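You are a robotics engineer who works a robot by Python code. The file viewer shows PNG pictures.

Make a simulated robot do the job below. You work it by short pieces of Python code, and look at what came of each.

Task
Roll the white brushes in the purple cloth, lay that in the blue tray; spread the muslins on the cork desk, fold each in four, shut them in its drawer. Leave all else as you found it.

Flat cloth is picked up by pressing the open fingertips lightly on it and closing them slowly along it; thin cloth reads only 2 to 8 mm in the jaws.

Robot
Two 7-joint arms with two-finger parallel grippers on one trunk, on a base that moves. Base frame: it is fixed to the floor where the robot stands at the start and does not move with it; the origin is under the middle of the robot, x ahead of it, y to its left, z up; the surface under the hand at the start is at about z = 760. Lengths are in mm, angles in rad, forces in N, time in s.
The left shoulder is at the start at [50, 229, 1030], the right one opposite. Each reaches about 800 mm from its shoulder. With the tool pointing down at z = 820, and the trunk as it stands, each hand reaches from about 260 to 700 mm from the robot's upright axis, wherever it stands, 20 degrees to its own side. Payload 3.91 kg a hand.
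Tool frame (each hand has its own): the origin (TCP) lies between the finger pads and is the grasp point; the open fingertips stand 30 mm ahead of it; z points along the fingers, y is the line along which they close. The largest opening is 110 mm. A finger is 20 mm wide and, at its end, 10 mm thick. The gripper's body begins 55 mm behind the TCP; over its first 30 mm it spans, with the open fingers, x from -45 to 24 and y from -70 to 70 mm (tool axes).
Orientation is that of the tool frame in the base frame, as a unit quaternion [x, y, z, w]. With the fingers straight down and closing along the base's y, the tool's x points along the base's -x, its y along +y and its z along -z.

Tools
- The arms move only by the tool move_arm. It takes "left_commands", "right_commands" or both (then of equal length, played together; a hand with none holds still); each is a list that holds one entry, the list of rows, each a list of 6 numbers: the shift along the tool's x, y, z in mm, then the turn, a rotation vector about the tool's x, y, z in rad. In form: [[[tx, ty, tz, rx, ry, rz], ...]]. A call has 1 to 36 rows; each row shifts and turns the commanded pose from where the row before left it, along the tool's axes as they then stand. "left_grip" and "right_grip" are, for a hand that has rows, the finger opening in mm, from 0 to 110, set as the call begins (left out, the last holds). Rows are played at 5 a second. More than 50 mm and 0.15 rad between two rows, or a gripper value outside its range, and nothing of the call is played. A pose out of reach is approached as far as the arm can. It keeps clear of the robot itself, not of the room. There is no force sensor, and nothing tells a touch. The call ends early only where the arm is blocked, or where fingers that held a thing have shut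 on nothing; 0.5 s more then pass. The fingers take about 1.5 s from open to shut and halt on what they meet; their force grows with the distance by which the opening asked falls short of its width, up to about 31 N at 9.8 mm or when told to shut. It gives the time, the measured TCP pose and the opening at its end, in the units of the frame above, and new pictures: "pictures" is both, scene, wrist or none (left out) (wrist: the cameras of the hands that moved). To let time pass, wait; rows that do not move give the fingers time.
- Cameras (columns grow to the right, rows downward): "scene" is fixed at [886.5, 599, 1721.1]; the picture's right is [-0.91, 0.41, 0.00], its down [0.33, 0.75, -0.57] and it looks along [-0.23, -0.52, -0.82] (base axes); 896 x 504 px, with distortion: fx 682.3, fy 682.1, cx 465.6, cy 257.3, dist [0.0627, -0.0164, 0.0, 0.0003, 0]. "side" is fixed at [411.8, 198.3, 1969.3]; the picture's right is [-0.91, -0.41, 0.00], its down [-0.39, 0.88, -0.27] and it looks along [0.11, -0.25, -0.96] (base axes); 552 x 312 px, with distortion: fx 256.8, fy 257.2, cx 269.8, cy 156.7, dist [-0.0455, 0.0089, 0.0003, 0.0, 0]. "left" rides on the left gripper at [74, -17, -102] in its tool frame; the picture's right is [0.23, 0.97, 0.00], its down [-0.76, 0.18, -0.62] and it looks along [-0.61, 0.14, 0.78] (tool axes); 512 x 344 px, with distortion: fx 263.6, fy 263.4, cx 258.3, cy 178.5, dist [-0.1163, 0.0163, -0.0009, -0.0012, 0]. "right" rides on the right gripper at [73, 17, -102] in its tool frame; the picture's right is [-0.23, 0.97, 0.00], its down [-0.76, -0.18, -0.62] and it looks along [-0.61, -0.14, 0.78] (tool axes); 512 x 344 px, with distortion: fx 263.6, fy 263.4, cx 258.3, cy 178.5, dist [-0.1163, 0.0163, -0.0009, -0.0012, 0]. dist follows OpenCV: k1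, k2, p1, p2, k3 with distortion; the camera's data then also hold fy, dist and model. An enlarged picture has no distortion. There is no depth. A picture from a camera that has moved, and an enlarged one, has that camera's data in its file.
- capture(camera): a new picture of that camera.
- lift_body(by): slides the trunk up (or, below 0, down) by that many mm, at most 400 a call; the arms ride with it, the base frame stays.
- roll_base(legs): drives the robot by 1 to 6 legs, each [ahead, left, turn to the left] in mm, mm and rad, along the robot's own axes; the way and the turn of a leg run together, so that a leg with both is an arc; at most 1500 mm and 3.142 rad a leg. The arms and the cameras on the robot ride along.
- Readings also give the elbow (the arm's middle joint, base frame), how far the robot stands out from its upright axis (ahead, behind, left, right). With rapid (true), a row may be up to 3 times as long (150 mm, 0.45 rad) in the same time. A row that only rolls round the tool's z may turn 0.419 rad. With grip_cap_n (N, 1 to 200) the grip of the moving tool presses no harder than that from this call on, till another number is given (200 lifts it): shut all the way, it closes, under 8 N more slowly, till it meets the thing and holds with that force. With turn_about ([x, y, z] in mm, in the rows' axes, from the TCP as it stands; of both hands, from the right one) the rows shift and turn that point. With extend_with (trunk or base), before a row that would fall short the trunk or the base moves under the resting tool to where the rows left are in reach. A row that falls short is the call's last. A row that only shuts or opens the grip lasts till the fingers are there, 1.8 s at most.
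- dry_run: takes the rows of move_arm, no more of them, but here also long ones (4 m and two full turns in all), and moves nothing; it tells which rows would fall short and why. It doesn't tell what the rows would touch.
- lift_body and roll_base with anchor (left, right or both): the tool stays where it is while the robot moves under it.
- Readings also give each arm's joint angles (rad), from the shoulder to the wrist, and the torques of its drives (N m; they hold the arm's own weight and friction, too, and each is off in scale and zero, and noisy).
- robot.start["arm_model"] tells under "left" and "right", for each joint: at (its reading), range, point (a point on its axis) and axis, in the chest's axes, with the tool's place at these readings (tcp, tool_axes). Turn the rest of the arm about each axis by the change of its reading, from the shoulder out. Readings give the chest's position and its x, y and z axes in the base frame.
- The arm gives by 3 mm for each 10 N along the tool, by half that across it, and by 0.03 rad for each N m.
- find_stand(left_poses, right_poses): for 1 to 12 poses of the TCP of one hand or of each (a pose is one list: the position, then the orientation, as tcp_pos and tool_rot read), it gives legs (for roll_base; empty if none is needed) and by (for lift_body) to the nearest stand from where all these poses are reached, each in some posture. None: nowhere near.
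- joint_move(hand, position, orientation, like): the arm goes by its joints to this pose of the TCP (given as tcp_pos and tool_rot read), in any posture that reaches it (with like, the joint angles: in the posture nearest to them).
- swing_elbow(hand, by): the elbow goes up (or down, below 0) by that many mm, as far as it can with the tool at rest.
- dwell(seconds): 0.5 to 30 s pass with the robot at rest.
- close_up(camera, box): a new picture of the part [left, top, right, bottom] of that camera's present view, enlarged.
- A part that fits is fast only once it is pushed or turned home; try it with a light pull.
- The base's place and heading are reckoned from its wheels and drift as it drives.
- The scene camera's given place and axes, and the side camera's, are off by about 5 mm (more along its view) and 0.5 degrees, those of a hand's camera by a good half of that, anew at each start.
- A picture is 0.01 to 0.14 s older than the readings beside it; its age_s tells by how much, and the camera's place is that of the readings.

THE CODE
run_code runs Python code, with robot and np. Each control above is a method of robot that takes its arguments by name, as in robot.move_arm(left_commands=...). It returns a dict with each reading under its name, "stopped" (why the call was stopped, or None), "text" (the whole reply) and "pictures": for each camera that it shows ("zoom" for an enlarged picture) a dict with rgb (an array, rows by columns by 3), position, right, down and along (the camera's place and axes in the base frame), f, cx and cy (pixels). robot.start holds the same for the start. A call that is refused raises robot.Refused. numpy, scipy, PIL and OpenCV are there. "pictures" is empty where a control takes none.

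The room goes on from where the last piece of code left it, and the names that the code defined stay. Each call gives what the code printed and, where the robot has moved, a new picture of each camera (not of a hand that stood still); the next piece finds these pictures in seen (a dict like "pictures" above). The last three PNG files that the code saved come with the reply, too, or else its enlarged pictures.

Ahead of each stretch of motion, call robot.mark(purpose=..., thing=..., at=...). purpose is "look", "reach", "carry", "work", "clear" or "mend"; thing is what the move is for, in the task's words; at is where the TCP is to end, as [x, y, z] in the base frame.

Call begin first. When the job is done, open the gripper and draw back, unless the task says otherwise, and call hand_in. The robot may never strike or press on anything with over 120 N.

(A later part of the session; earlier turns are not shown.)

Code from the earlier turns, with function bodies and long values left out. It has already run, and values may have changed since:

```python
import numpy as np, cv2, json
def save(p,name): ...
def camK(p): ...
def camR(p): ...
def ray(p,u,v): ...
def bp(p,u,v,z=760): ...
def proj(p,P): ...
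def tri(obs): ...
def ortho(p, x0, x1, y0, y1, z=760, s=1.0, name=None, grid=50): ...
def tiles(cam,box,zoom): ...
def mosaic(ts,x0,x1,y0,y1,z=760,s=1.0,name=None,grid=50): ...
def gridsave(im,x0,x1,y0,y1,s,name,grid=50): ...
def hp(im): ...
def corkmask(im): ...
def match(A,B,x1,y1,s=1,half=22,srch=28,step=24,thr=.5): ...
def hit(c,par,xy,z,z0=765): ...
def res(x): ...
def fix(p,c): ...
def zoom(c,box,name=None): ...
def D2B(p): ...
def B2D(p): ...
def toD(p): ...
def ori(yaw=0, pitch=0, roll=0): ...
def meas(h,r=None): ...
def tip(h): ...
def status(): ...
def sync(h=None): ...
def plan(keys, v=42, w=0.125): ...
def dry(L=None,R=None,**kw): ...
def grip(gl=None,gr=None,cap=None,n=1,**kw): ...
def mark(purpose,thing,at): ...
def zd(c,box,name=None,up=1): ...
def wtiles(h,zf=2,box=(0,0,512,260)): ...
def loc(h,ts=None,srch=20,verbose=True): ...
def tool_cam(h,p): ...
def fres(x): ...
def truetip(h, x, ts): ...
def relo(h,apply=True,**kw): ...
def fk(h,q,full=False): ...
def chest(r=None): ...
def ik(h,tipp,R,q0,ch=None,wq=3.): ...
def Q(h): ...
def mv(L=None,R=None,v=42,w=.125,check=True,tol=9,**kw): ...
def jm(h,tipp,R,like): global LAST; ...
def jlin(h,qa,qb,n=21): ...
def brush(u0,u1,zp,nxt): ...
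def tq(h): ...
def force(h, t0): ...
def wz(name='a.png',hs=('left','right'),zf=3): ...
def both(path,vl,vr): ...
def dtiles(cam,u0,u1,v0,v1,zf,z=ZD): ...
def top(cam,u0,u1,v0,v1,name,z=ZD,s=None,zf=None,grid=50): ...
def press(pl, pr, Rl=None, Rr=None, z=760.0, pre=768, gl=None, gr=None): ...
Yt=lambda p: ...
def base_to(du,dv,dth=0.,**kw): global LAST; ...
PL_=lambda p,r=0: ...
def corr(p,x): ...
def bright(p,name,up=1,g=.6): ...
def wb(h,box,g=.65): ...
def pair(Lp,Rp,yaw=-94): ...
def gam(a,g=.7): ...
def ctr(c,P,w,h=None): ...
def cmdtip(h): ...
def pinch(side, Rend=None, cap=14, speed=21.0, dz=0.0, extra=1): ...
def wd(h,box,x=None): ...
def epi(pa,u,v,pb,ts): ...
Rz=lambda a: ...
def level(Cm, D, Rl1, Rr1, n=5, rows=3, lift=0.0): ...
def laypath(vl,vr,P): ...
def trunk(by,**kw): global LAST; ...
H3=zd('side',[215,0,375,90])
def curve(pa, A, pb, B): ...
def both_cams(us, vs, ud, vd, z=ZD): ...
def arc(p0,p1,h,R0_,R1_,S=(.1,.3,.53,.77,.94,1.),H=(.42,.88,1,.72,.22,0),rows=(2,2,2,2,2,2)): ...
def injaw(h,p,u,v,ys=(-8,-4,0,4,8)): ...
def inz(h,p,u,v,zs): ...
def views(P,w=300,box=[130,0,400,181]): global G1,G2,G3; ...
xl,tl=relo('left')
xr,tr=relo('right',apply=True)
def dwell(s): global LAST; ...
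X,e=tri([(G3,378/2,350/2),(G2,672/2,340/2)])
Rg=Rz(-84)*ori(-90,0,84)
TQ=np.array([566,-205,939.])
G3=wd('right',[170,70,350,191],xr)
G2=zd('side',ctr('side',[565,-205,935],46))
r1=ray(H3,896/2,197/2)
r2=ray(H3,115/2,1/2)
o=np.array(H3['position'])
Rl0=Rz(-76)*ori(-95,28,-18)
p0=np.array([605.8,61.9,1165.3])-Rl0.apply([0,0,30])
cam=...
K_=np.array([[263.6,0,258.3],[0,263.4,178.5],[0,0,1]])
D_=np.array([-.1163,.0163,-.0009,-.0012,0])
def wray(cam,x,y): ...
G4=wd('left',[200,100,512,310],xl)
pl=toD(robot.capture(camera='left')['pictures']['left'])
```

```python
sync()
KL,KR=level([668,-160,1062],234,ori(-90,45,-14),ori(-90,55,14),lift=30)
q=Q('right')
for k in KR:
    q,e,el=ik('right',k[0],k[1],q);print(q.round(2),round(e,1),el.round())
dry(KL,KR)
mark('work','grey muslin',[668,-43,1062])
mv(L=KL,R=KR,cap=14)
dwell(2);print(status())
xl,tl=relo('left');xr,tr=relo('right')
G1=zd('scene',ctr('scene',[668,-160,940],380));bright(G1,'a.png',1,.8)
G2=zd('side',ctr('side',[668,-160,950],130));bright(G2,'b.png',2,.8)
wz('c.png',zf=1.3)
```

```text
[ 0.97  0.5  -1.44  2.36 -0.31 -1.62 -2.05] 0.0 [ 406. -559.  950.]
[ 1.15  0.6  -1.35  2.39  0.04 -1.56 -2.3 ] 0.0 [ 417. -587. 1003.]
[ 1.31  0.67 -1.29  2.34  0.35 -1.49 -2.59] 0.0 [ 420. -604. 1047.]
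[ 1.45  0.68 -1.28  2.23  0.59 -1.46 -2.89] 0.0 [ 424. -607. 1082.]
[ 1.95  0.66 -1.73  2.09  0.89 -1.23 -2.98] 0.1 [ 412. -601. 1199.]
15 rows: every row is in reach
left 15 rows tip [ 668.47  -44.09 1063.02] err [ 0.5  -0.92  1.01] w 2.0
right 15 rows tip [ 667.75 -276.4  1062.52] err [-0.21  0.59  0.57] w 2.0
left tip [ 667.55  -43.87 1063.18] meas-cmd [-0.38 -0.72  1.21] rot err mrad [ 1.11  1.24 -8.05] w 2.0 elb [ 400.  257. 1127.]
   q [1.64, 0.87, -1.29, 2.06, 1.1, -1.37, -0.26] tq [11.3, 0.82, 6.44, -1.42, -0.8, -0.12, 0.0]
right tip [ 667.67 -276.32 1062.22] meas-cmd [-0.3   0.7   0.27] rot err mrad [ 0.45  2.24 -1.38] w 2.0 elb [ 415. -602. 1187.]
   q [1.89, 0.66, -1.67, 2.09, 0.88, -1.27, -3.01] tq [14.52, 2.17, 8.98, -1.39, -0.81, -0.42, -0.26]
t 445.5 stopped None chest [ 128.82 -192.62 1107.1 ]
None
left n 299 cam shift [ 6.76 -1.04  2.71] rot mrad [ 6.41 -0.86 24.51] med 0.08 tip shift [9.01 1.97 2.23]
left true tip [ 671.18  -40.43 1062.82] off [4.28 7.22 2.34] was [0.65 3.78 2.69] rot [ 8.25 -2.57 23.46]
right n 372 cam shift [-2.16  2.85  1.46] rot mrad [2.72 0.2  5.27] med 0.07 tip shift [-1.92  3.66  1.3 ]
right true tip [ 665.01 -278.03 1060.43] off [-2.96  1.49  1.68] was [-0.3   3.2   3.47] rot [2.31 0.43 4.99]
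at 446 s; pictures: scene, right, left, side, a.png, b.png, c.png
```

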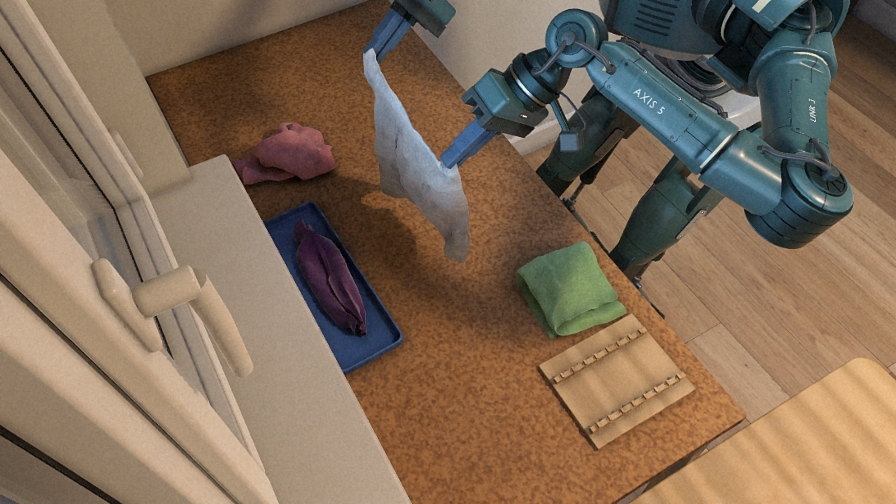

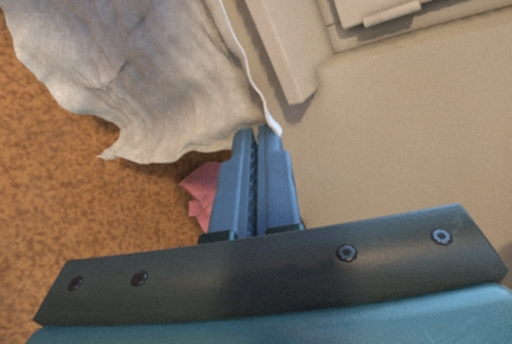

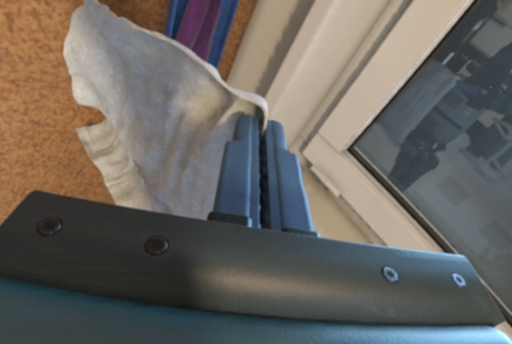

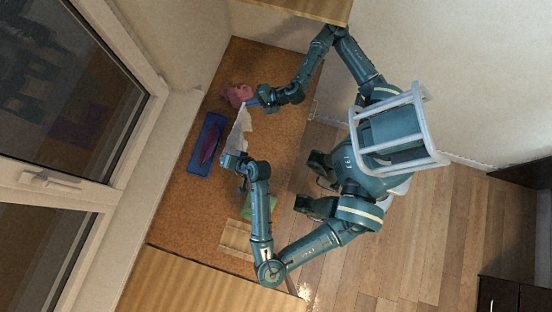

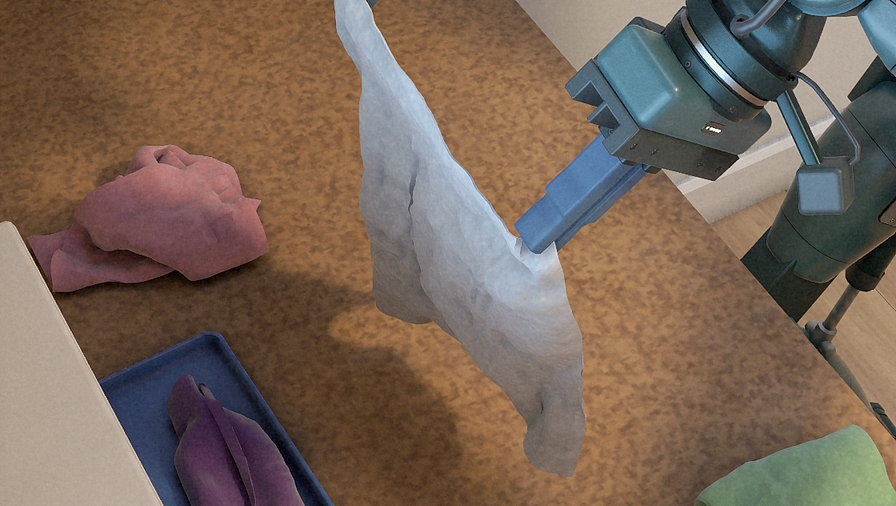

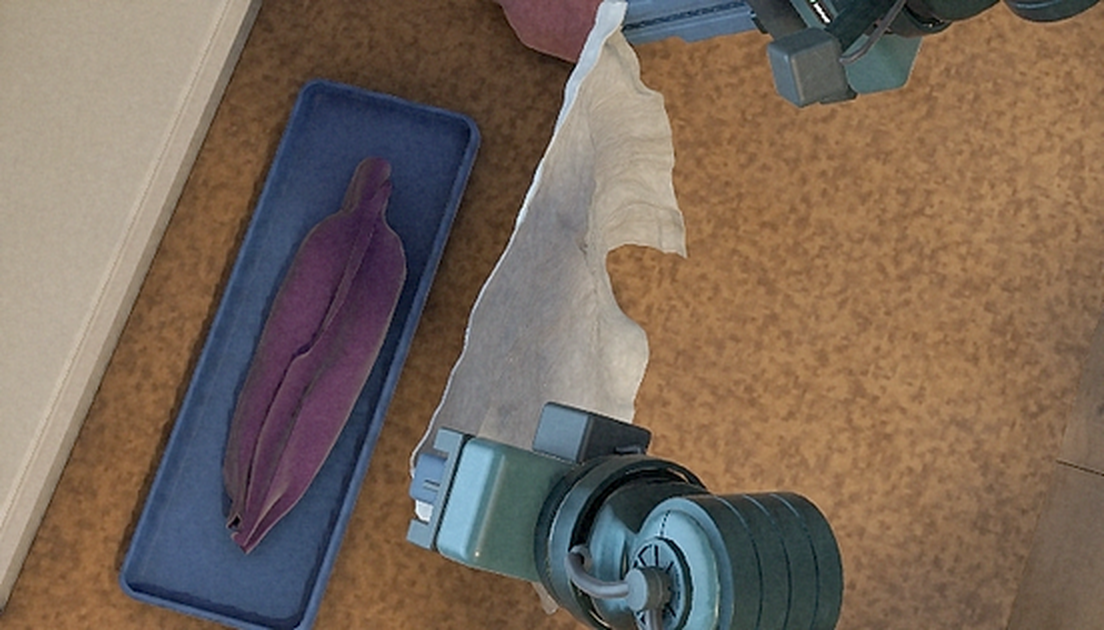

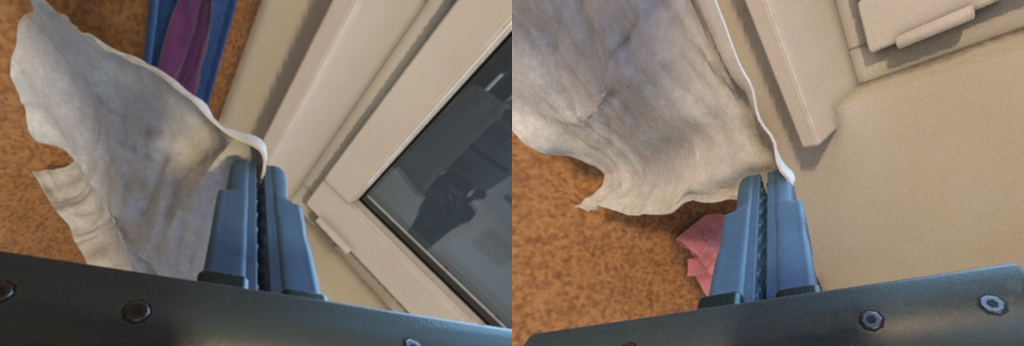

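```python
G3=wd('right',[0,0,300,202],xr);bright(G3,'c.png',2,.8)
G4=wd('left',[0,0,320,215],xl);bright(G4,'a.png',2,.8)
G2=zd('side',ctr('side',[640,-160,830],100));bright(G2,'b.png',2,.8)
```

```text
at 446 s; pictures: c.png, a.png, b.png
```

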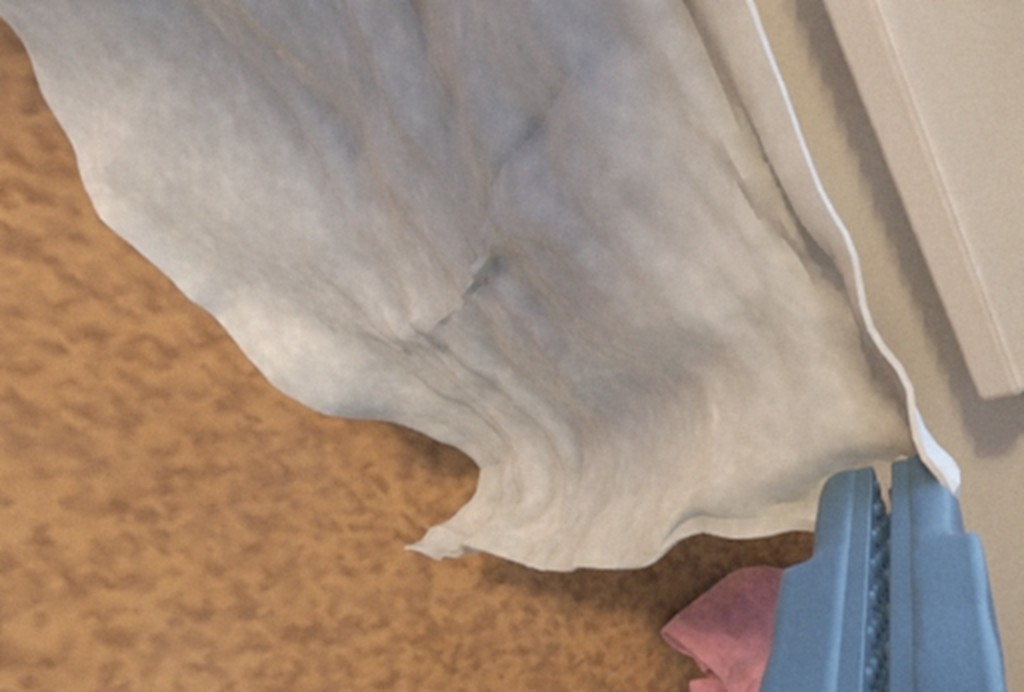

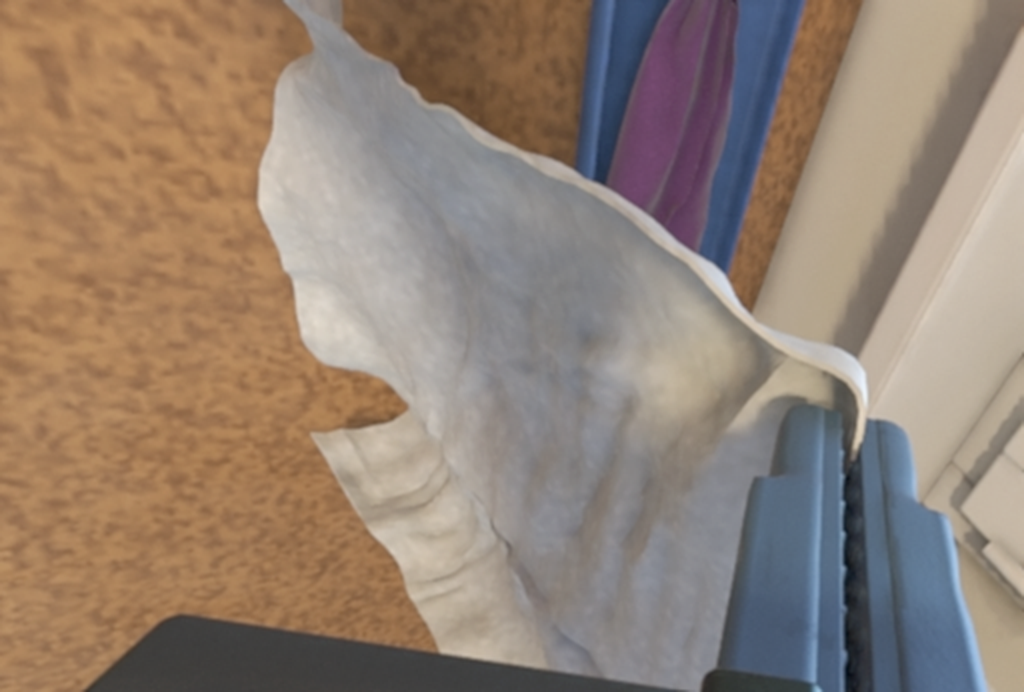

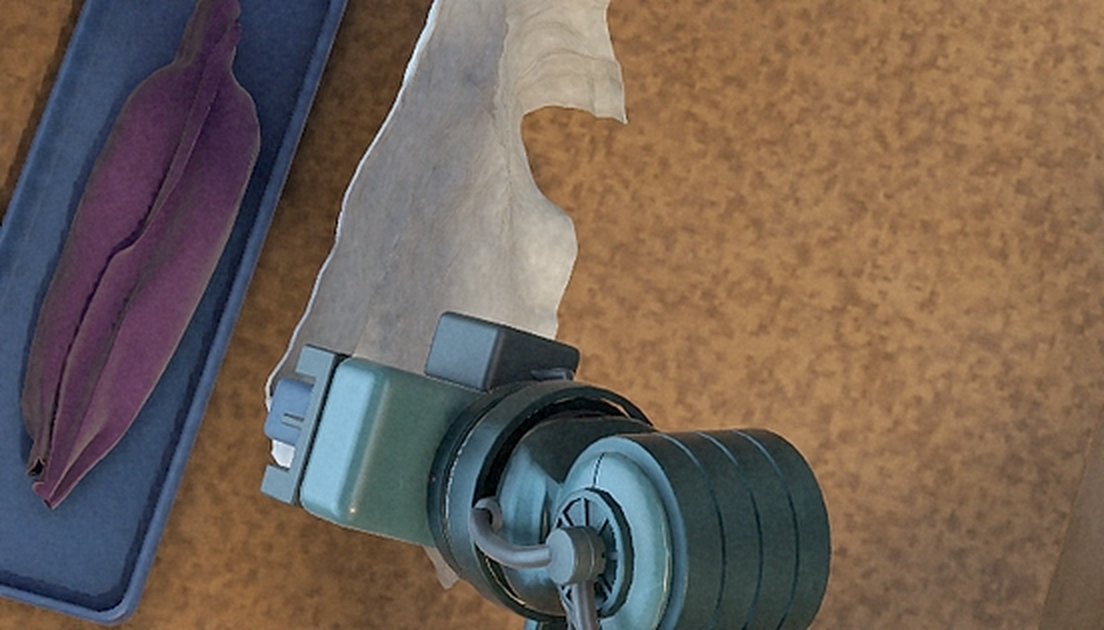

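```python
print('BR',tri([(G3,406/2,548/2),(G4,311/2,433/2),(G2,627/2,123/2)]))
edgeL=np.array([(311,433),(380,422),(408,410),(385,380),(325,362),(300,335),(290,275),(260,205),(275,100),(310,55),(290,5)])/2
curve(G3,np.array([(450,520),(480,470),(440,437),(330,415),(270,380),(200,305),(105,222),(60,130),(10,15)])/2,G4,edgeL)
print('side');curve(G3,np.array([(470,550),(545,570),(650,565),(700,535)])/2,G2,np.array([(627,123),(620,65),(608,40),(610,0)])/2)
print('BL',tri([(G1,572,476),(G2,446/2,588/2)]))
def laypath2(P,vl,vr):
    return dict(L=[([p[0],vl+p[2],p[1]],ori(-90,p[3],-p[4]),p[6]) for p in P],R=[([p[0],vr+p[2],p[1]],ori(p[5],p[3]+(8 if p[3]>30 else 0),p[4]),p[6]) for p in P])
P=[(742,1046,-14,42,14,-55,4),(738,1008,-14,42,13,-50,2),(668,930,0,35,11,-50,3),(582,848,0,26,9,-55,3),(505,791,0,18,6,-65,3),(457,768,0,15,3,-80,3)]
K=laypath2(P,-40,-279);dry(**K);q=Q('right')
for k in K['R']:
    q,e,el=ik('right',k[0],k[1],q);print(q.round(2),round(e,1),el.round())
```

```text
BR (array([ 646.07, -262.34,  803.23]), [array([-0.5, -0.1]), array([-0.6, -0.1]), array([-0.6, -0.6])])
[225. 260.] [ 839.4 -323.5  178.1] 0.0
[240. 235.] [ 688.3 -250.8  809.4] 0.0
[220.  218.5] [ 676.  -231.8  831.5] 0.0
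[165.  207.5] [ 642.9 -210.3  858.1] 0.0
[135. 190.] [ 632.2 -196.1  873.3] 0.0
[100.  152.5] [ 643.4 -161.7  815.3] 0.0
[ 52.5 111. ] [ 636.5 -134.3  822.7] 1.3
[30. 65.] [ 626.5 -135.5  899.2] 0.0
[5.  7.5] [651.4 -83.7 830.2] 0.0
side
[235. 275.] [ 649.  -268.3  864.9] 0.2
[272.5 285. ] [ 655.7 -282.6  890.1] 8.7
[325.  282.5] [ 644.  -264.8  974.6] 73.8
[350.  267.5] [ 631.5 -246.6 1030.2] 108.9
BL (array([647.19, -37.42, 824.08]), [array([ 0.1, -0. ]), array([0.1, 0. ])])
19 rows: right hand would fall short: row 3, 4, 5 (row 3: joint 3, 7 at its end (1 is at the shoulder); short by 5.0 mm and 0.035 rad; another posture of the arm reaches the last pose; with extend_with the robot looks for a place from which the rows are in reach)
[ 2.43  0.26 -2.55  1.88  0.8  -0.53 -2.98] 42.5 [ 383. -496. 1326.]
[ 2.35  0.26 -2.55  1.89  0.68 -0.59 -2.98] 40.2 [ 400. -495. 1308.]
[ 2.3   0.21 -2.55  2.04  0.74 -0.65 -2.98] 21.0 [ 412. -480. 1299.]
[ 2.2   0.2  -2.55  2.15  0.89 -0.61 -2.98] 24.0 [ 431. -476. 1275.]
[ 2.09  0.18 -2.55  2.21  0.99 -0.63 -2.91] 0.0 [ 448. -471. 1246.]
[ 1.97  0.18 -2.48  2.27  0.97 -0.79 -2.61] 0.0 [ 463. -471. 1212.]
at 446 s; pictures: scene, side
```

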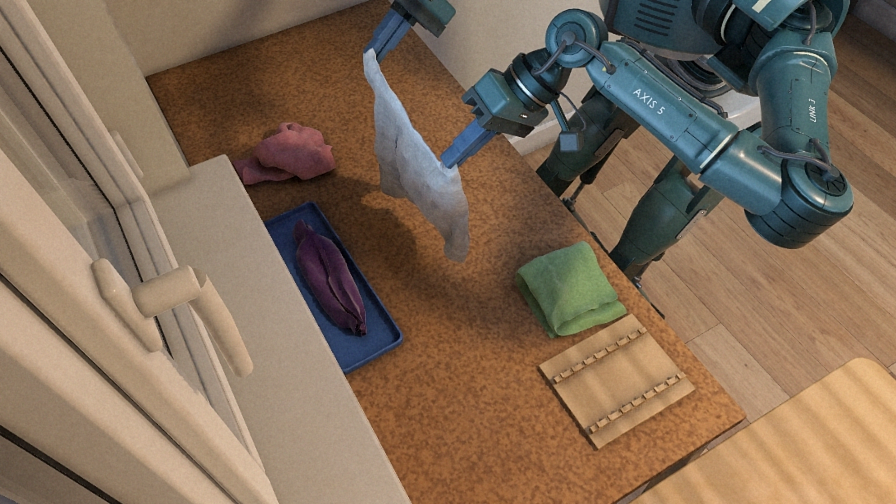

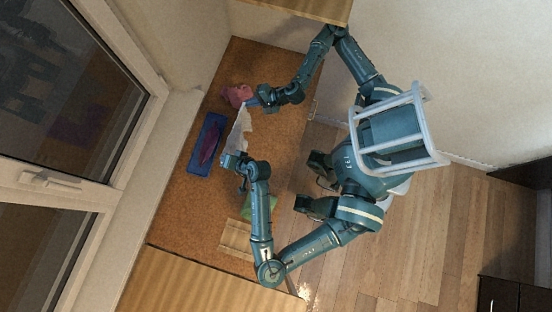

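```python
P=[(740,1048,-22,42,14,-125,5),(740,1018,-22,42,13,-135,2),(712,975,-4,39,12,-135,2),(668,930,0,35,11,-132,2),(582,848,0,26,9,-122,3),(505,791,0,18,6,-108,3),(457,768,0,15,3,-94,3)]
sync();K=laypath2(P,-41,-279);dry(**K);q=Q('right')
for k in K['R']:
    q,e,el=ik('right',k[0],k[1],q);print(q.round(2),round(e,1),el.round())
```

```text
20 rows: every row is in reach
[ 1.76  0.64 -1.57  1.78  0.99 -1.14 -2.72] 0.0 [ 427. -597. 1156.]
[ 1.69  0.65 -1.57  1.79  0.9  -1.13 -2.53] 0.0 [ 430. -597. 1137.]
[ 1.63  0.62 -1.6   1.87  0.85 -1.17 -2.44] 0.0 [ 435. -592. 1123.]
[ 1.59  0.64 -1.66  2.    0.81 -1.22 -2.4 ] 0.0 [ 432. -597. 1109.]
[ 1.53  0.66 -1.75  2.1   0.98 -1.23 -2.57] 0.0 [ 428. -602. 1092.]
[ 1.47  0.62 -1.88  2.21  0.95 -1.25 -2.68] 0.0 [ 433. -593. 1075.]
[ 1.46  0.56 -1.97  2.27  0.91 -1.3  -2.79] 0.0 [ 442. -576. 1069.]
at 446 s; pictures: scene, side
```

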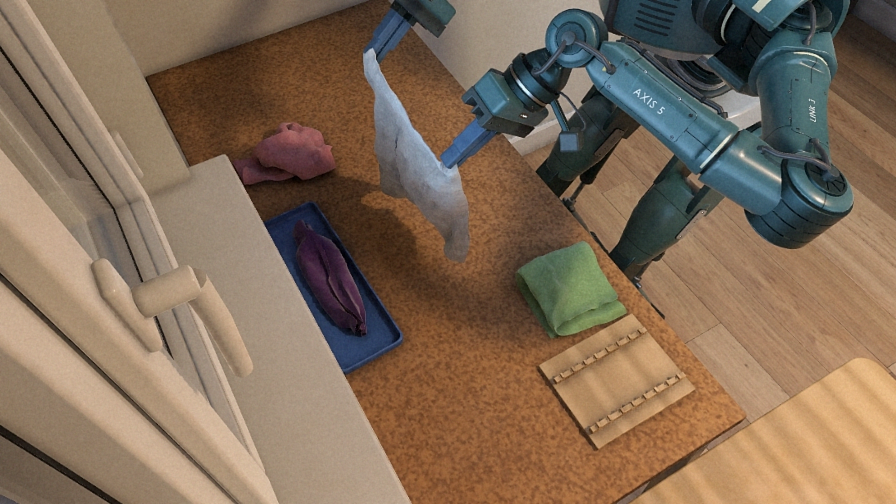

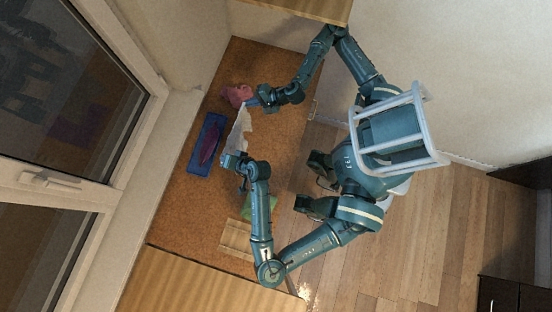

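```python
mark('work','grey muslin',[457,-41,768])
mv(**K,cap=14)
print(status())
top('side',400,800,-380,60,'a.png');top('scene',400,800,-380,60,'b.png');wz('c.png',zf=1.3)
```

```text
left 20 rows tip [460.31 -42.87 770.73] err [ 2.82 -1.9   2.6 ] w 2.0
right 20 rows tip [ 457.85 -279.42  767.17] err [ 0.75 -0.38 -0.85] w 2.0
left tip [460.31 -42.87 770.73] meas-cmd [ 2.82 -1.9   2.6 ] rot err mrad [ -1.94 -16.44   9.91] w 2.0 elb [ 378.  259. 1015.]
   q [1.13, 0.88, -1.67, 2.4, 0.77, -1.44, 0.05] tq [4.93, 1.77, 0.96, 2.65, 1.25, -0.48, 0.1]
right tip [ 457.85 -279.42  767.17] meas-cmd [ 0.75 -0.38 -0.85] rot err mrad [-0.65 -3.41 -2.68] w 2.0 elb [ 442. -577. 1066.]
   q [1.45, 0.56, -1.97, 2.27, 0.91, -1.31, -2.79] tq [12.84, 1.46, 7.19, 3.02, 0.0, -0.61, -0.36]
t 450.1 stopped None chest [ 128.78 -193.02 1106.8 ]
None
at 450 s; pictures: scene, right, left, side, a.png, b.png, c.png
```

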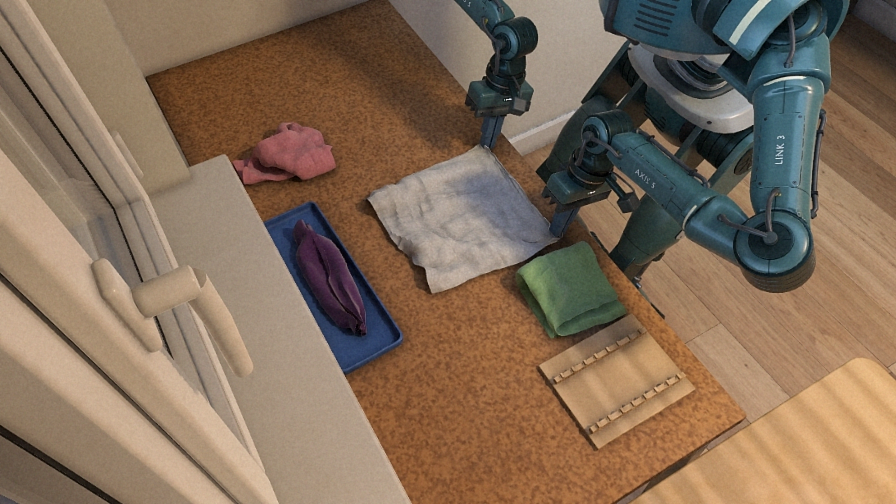

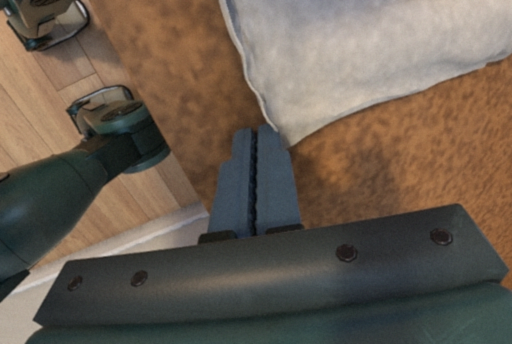

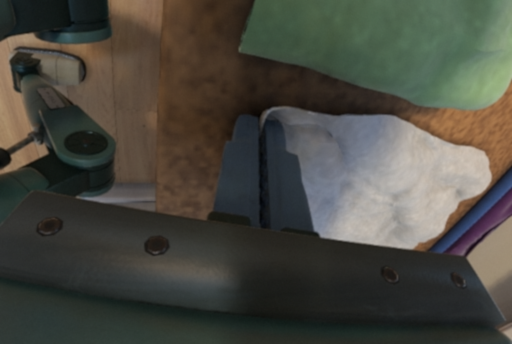

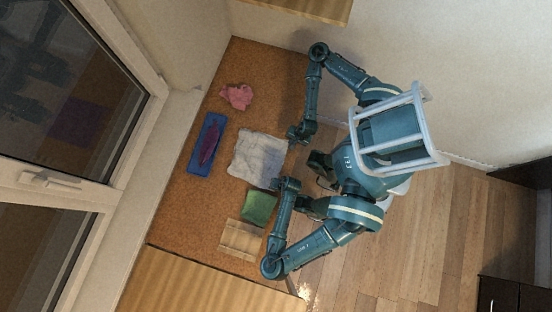

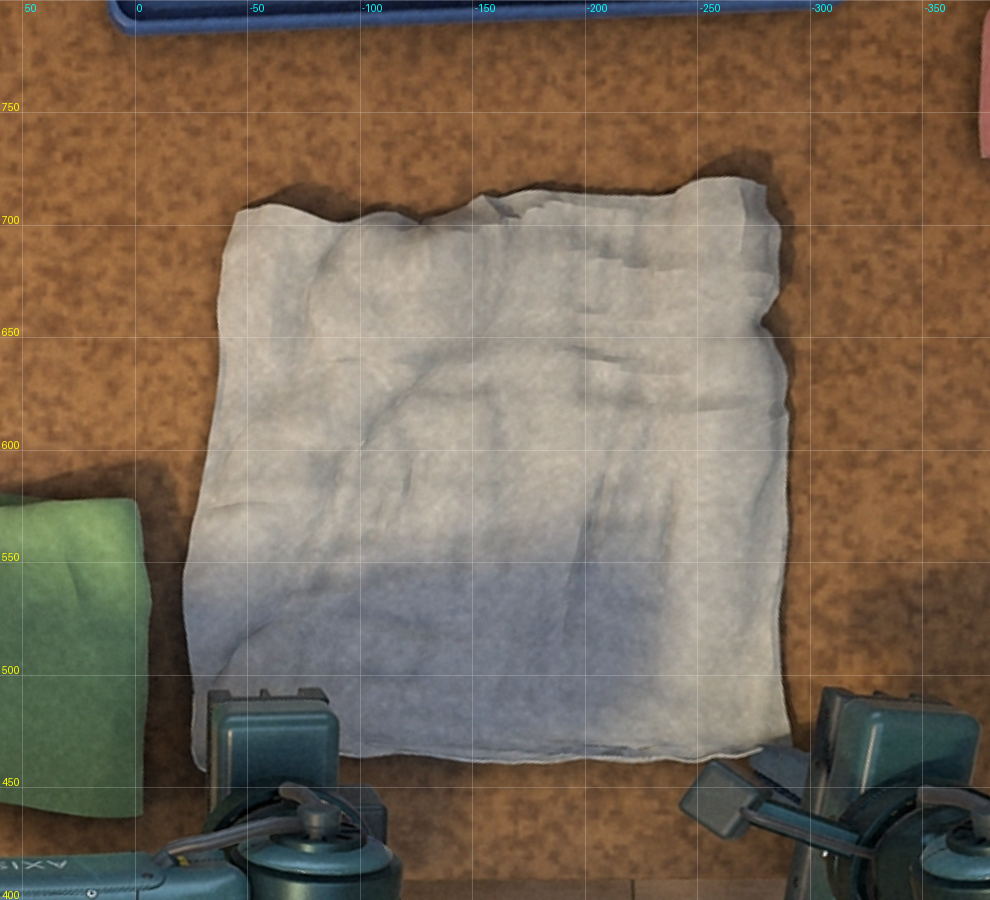

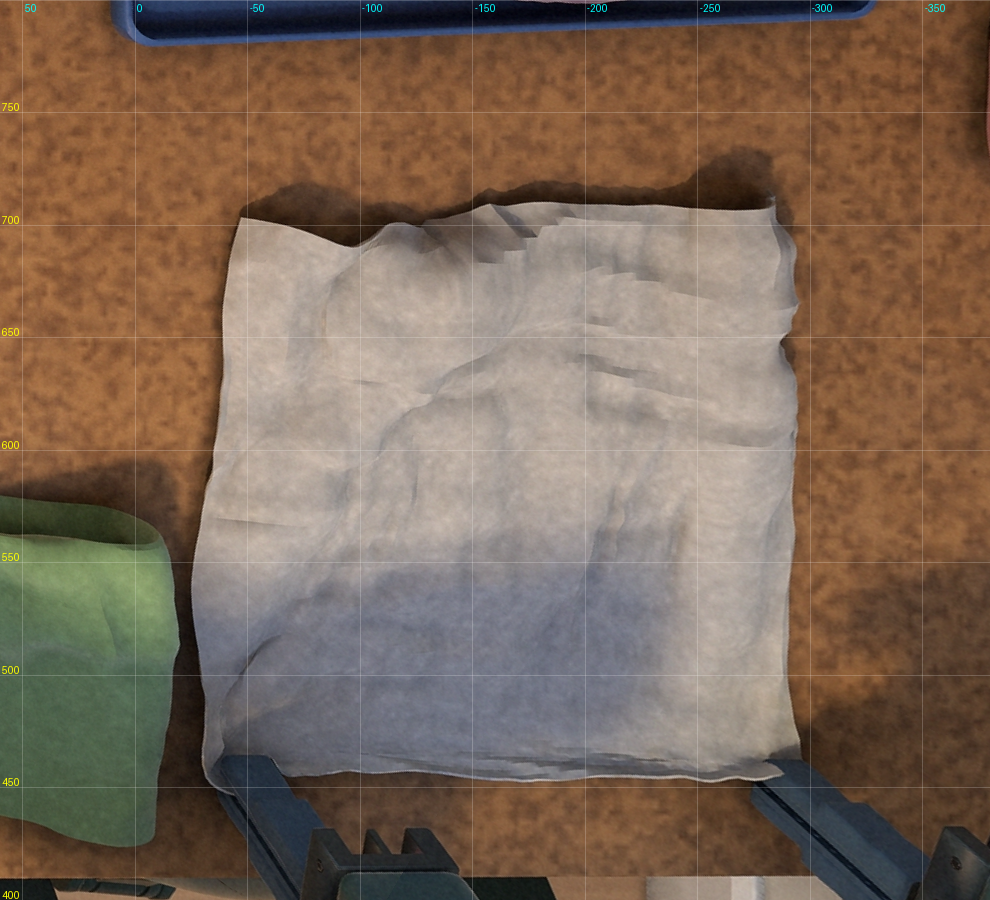

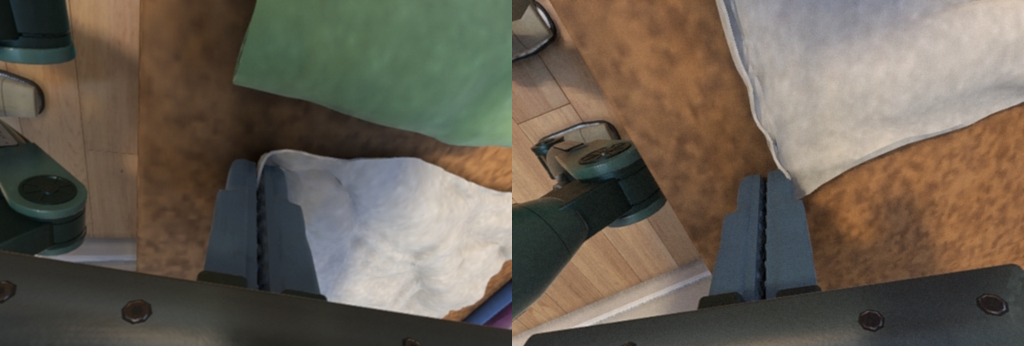

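```python
status()
import inspect
top('scene',400,960,-560,200,'a.png')
```

```text
left tip [460.31 -42.87 770.73] meas-cmd [ 2.82 -1.9   2.6 ] rot err mrad [ -1.94 -16.44   9.91] w 2.0 elb [ 378.  259. 1015.]
   q [1.13, 0.88, -1.67, 2.4, 0.77, -1.44, 0.05] tq [4.93, 1.77, 0.96, 2.65, 1.25, -0.48, 0.1]
right tip [ 457.85 -279.42  767.17] meas-cmd [ 0.75 -0.38 -0.85] rot err mrad [-0.65 -3.41 -2.68] w 2.0 elb [ 442. -577. 1066.]
   q [1.45, 0.56, -1.97, 2.27, 0.91, -1.31, -2.79] tq [12.84, 1.46, 7.19, 3.02, 0.0, -0.61, -0.36]
t 450.1 stopped None chest [ 128.78 -193.02 1106.8 ]
at 450 s; pictures: a.png
```

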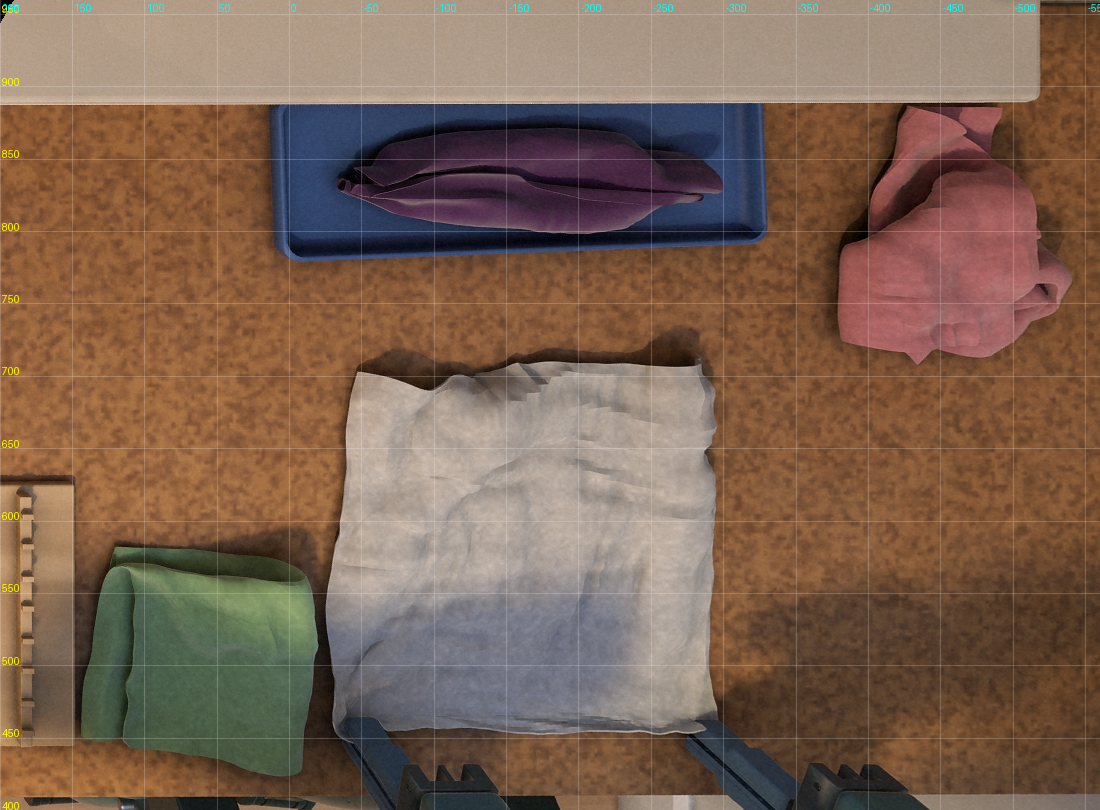

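```python
for h,n in (('left','b.png'),('right','c.png')):
    p=robot.capture(camera=h)['pictures'][h]
    from PIL import Image
    Image.fromarray(p['rgb']).resize((1024,688)).save(n)
```

```text
at 450 s; pictures: b.png, c.png
```

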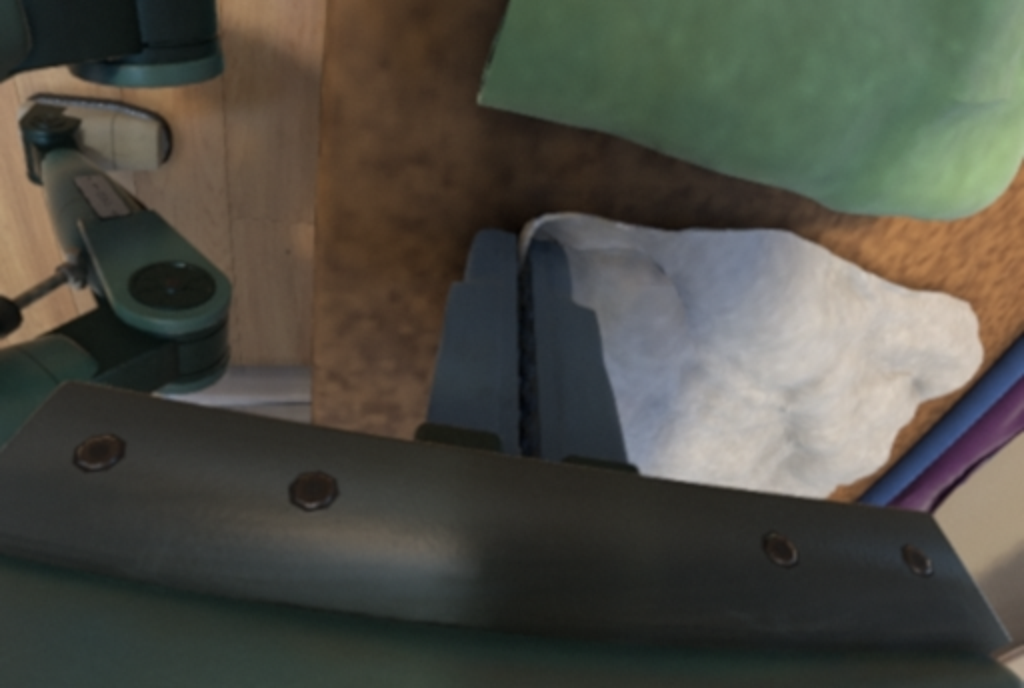

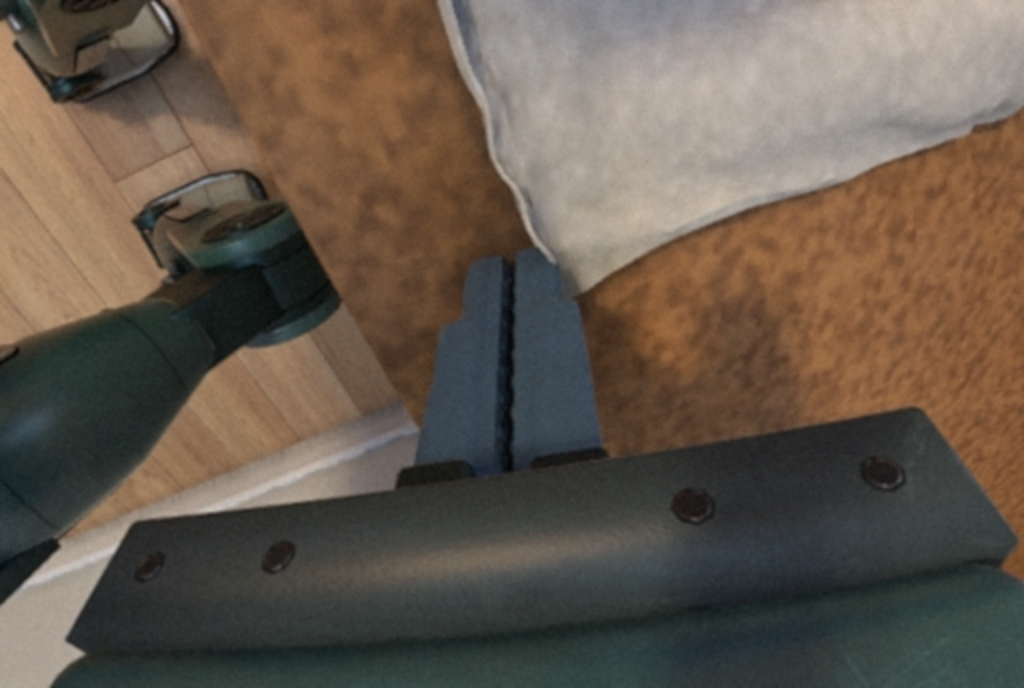

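```python
mark('clear','grey muslin',[432,-43,805])
mv(L=[([449,-42,770.5],ori(-90,4,0),3),([430,-42,770],ori(-90,0,0),2),([432,-42,805],ori(-90,0,0),2)],
   R=[([447,-279,768.5],ori(-94,4,0),3),([428,-279,768.5],ori(-94,0,0),2),([430,-279,805],ori(-94,0,0),2)],gl=26,gr=26)
top('scene',400,800,-360,160,'a.png')
top('side',400,800,-360,160,'b.png')
```

```text
left 7 rows tip [432.41 -42.82 804.34] err [ 0.36 -0.86 -0.66] w 25.7
right 7 rows tip [ 430.94 -280.29  804.18] err [ 0.73 -1.32 -0.82] w 25.7
at 452 s; pictures: scene, right, left, side, a.png, b.png
```

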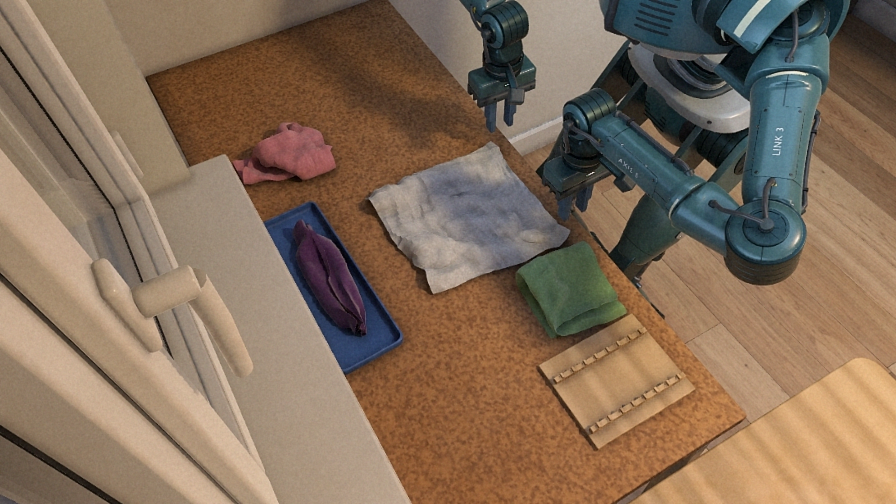

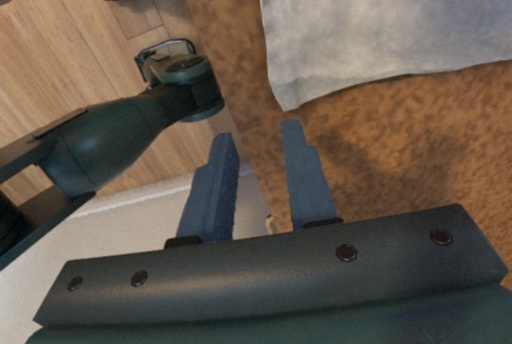

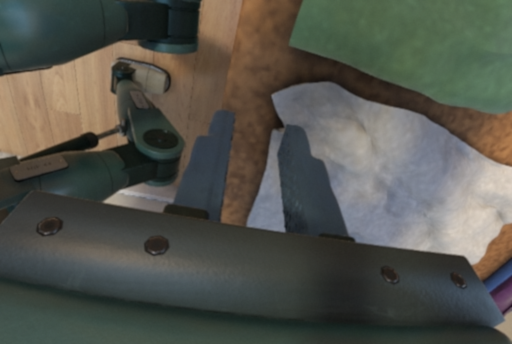

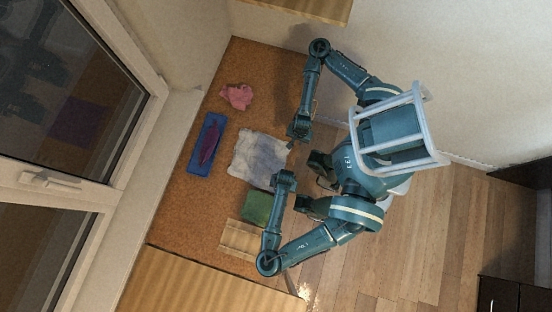

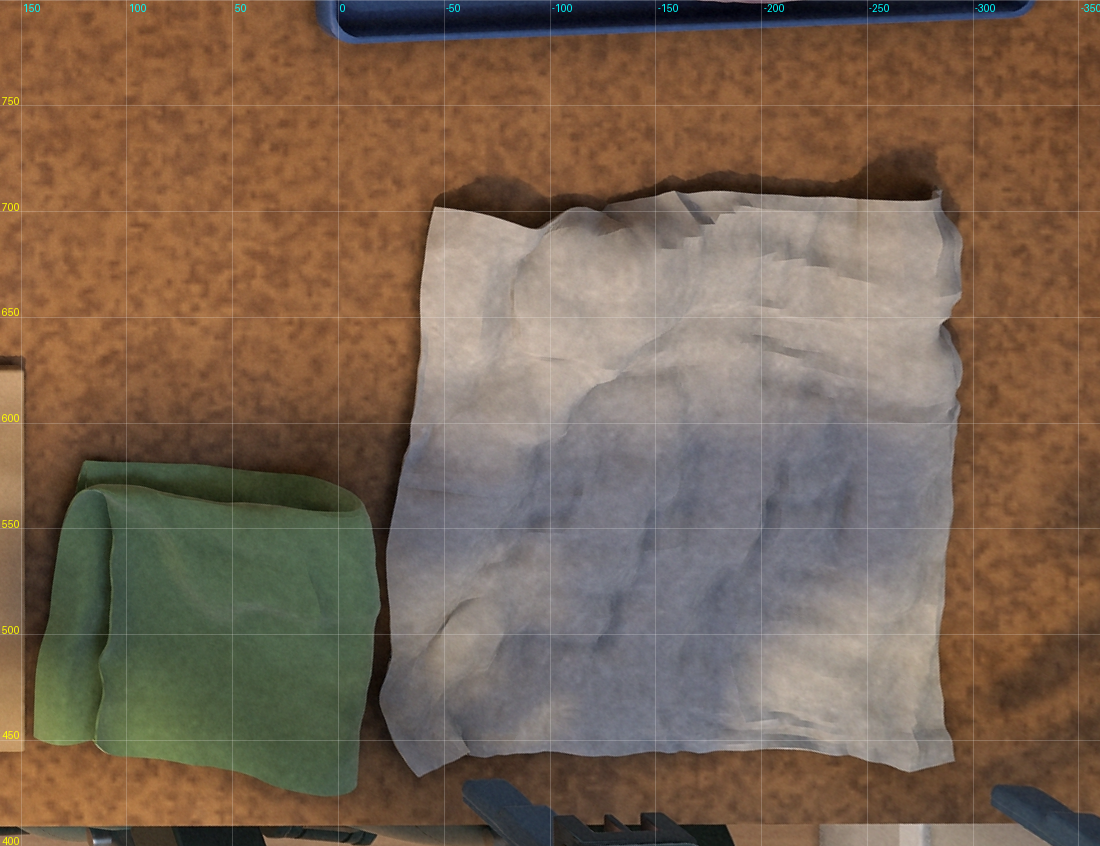

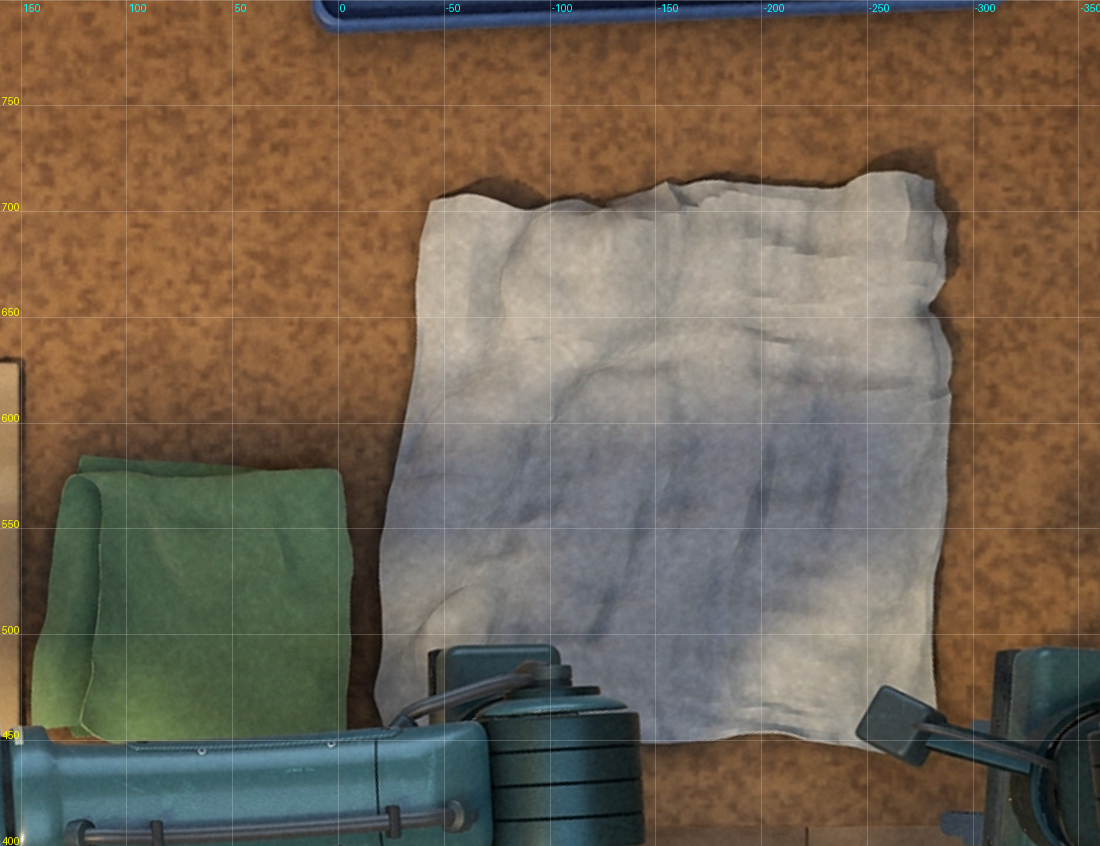

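```python
views([705,-270,770],w=120)
```

```text
at 452 s; pictures: a.png, b.png, c.png
```

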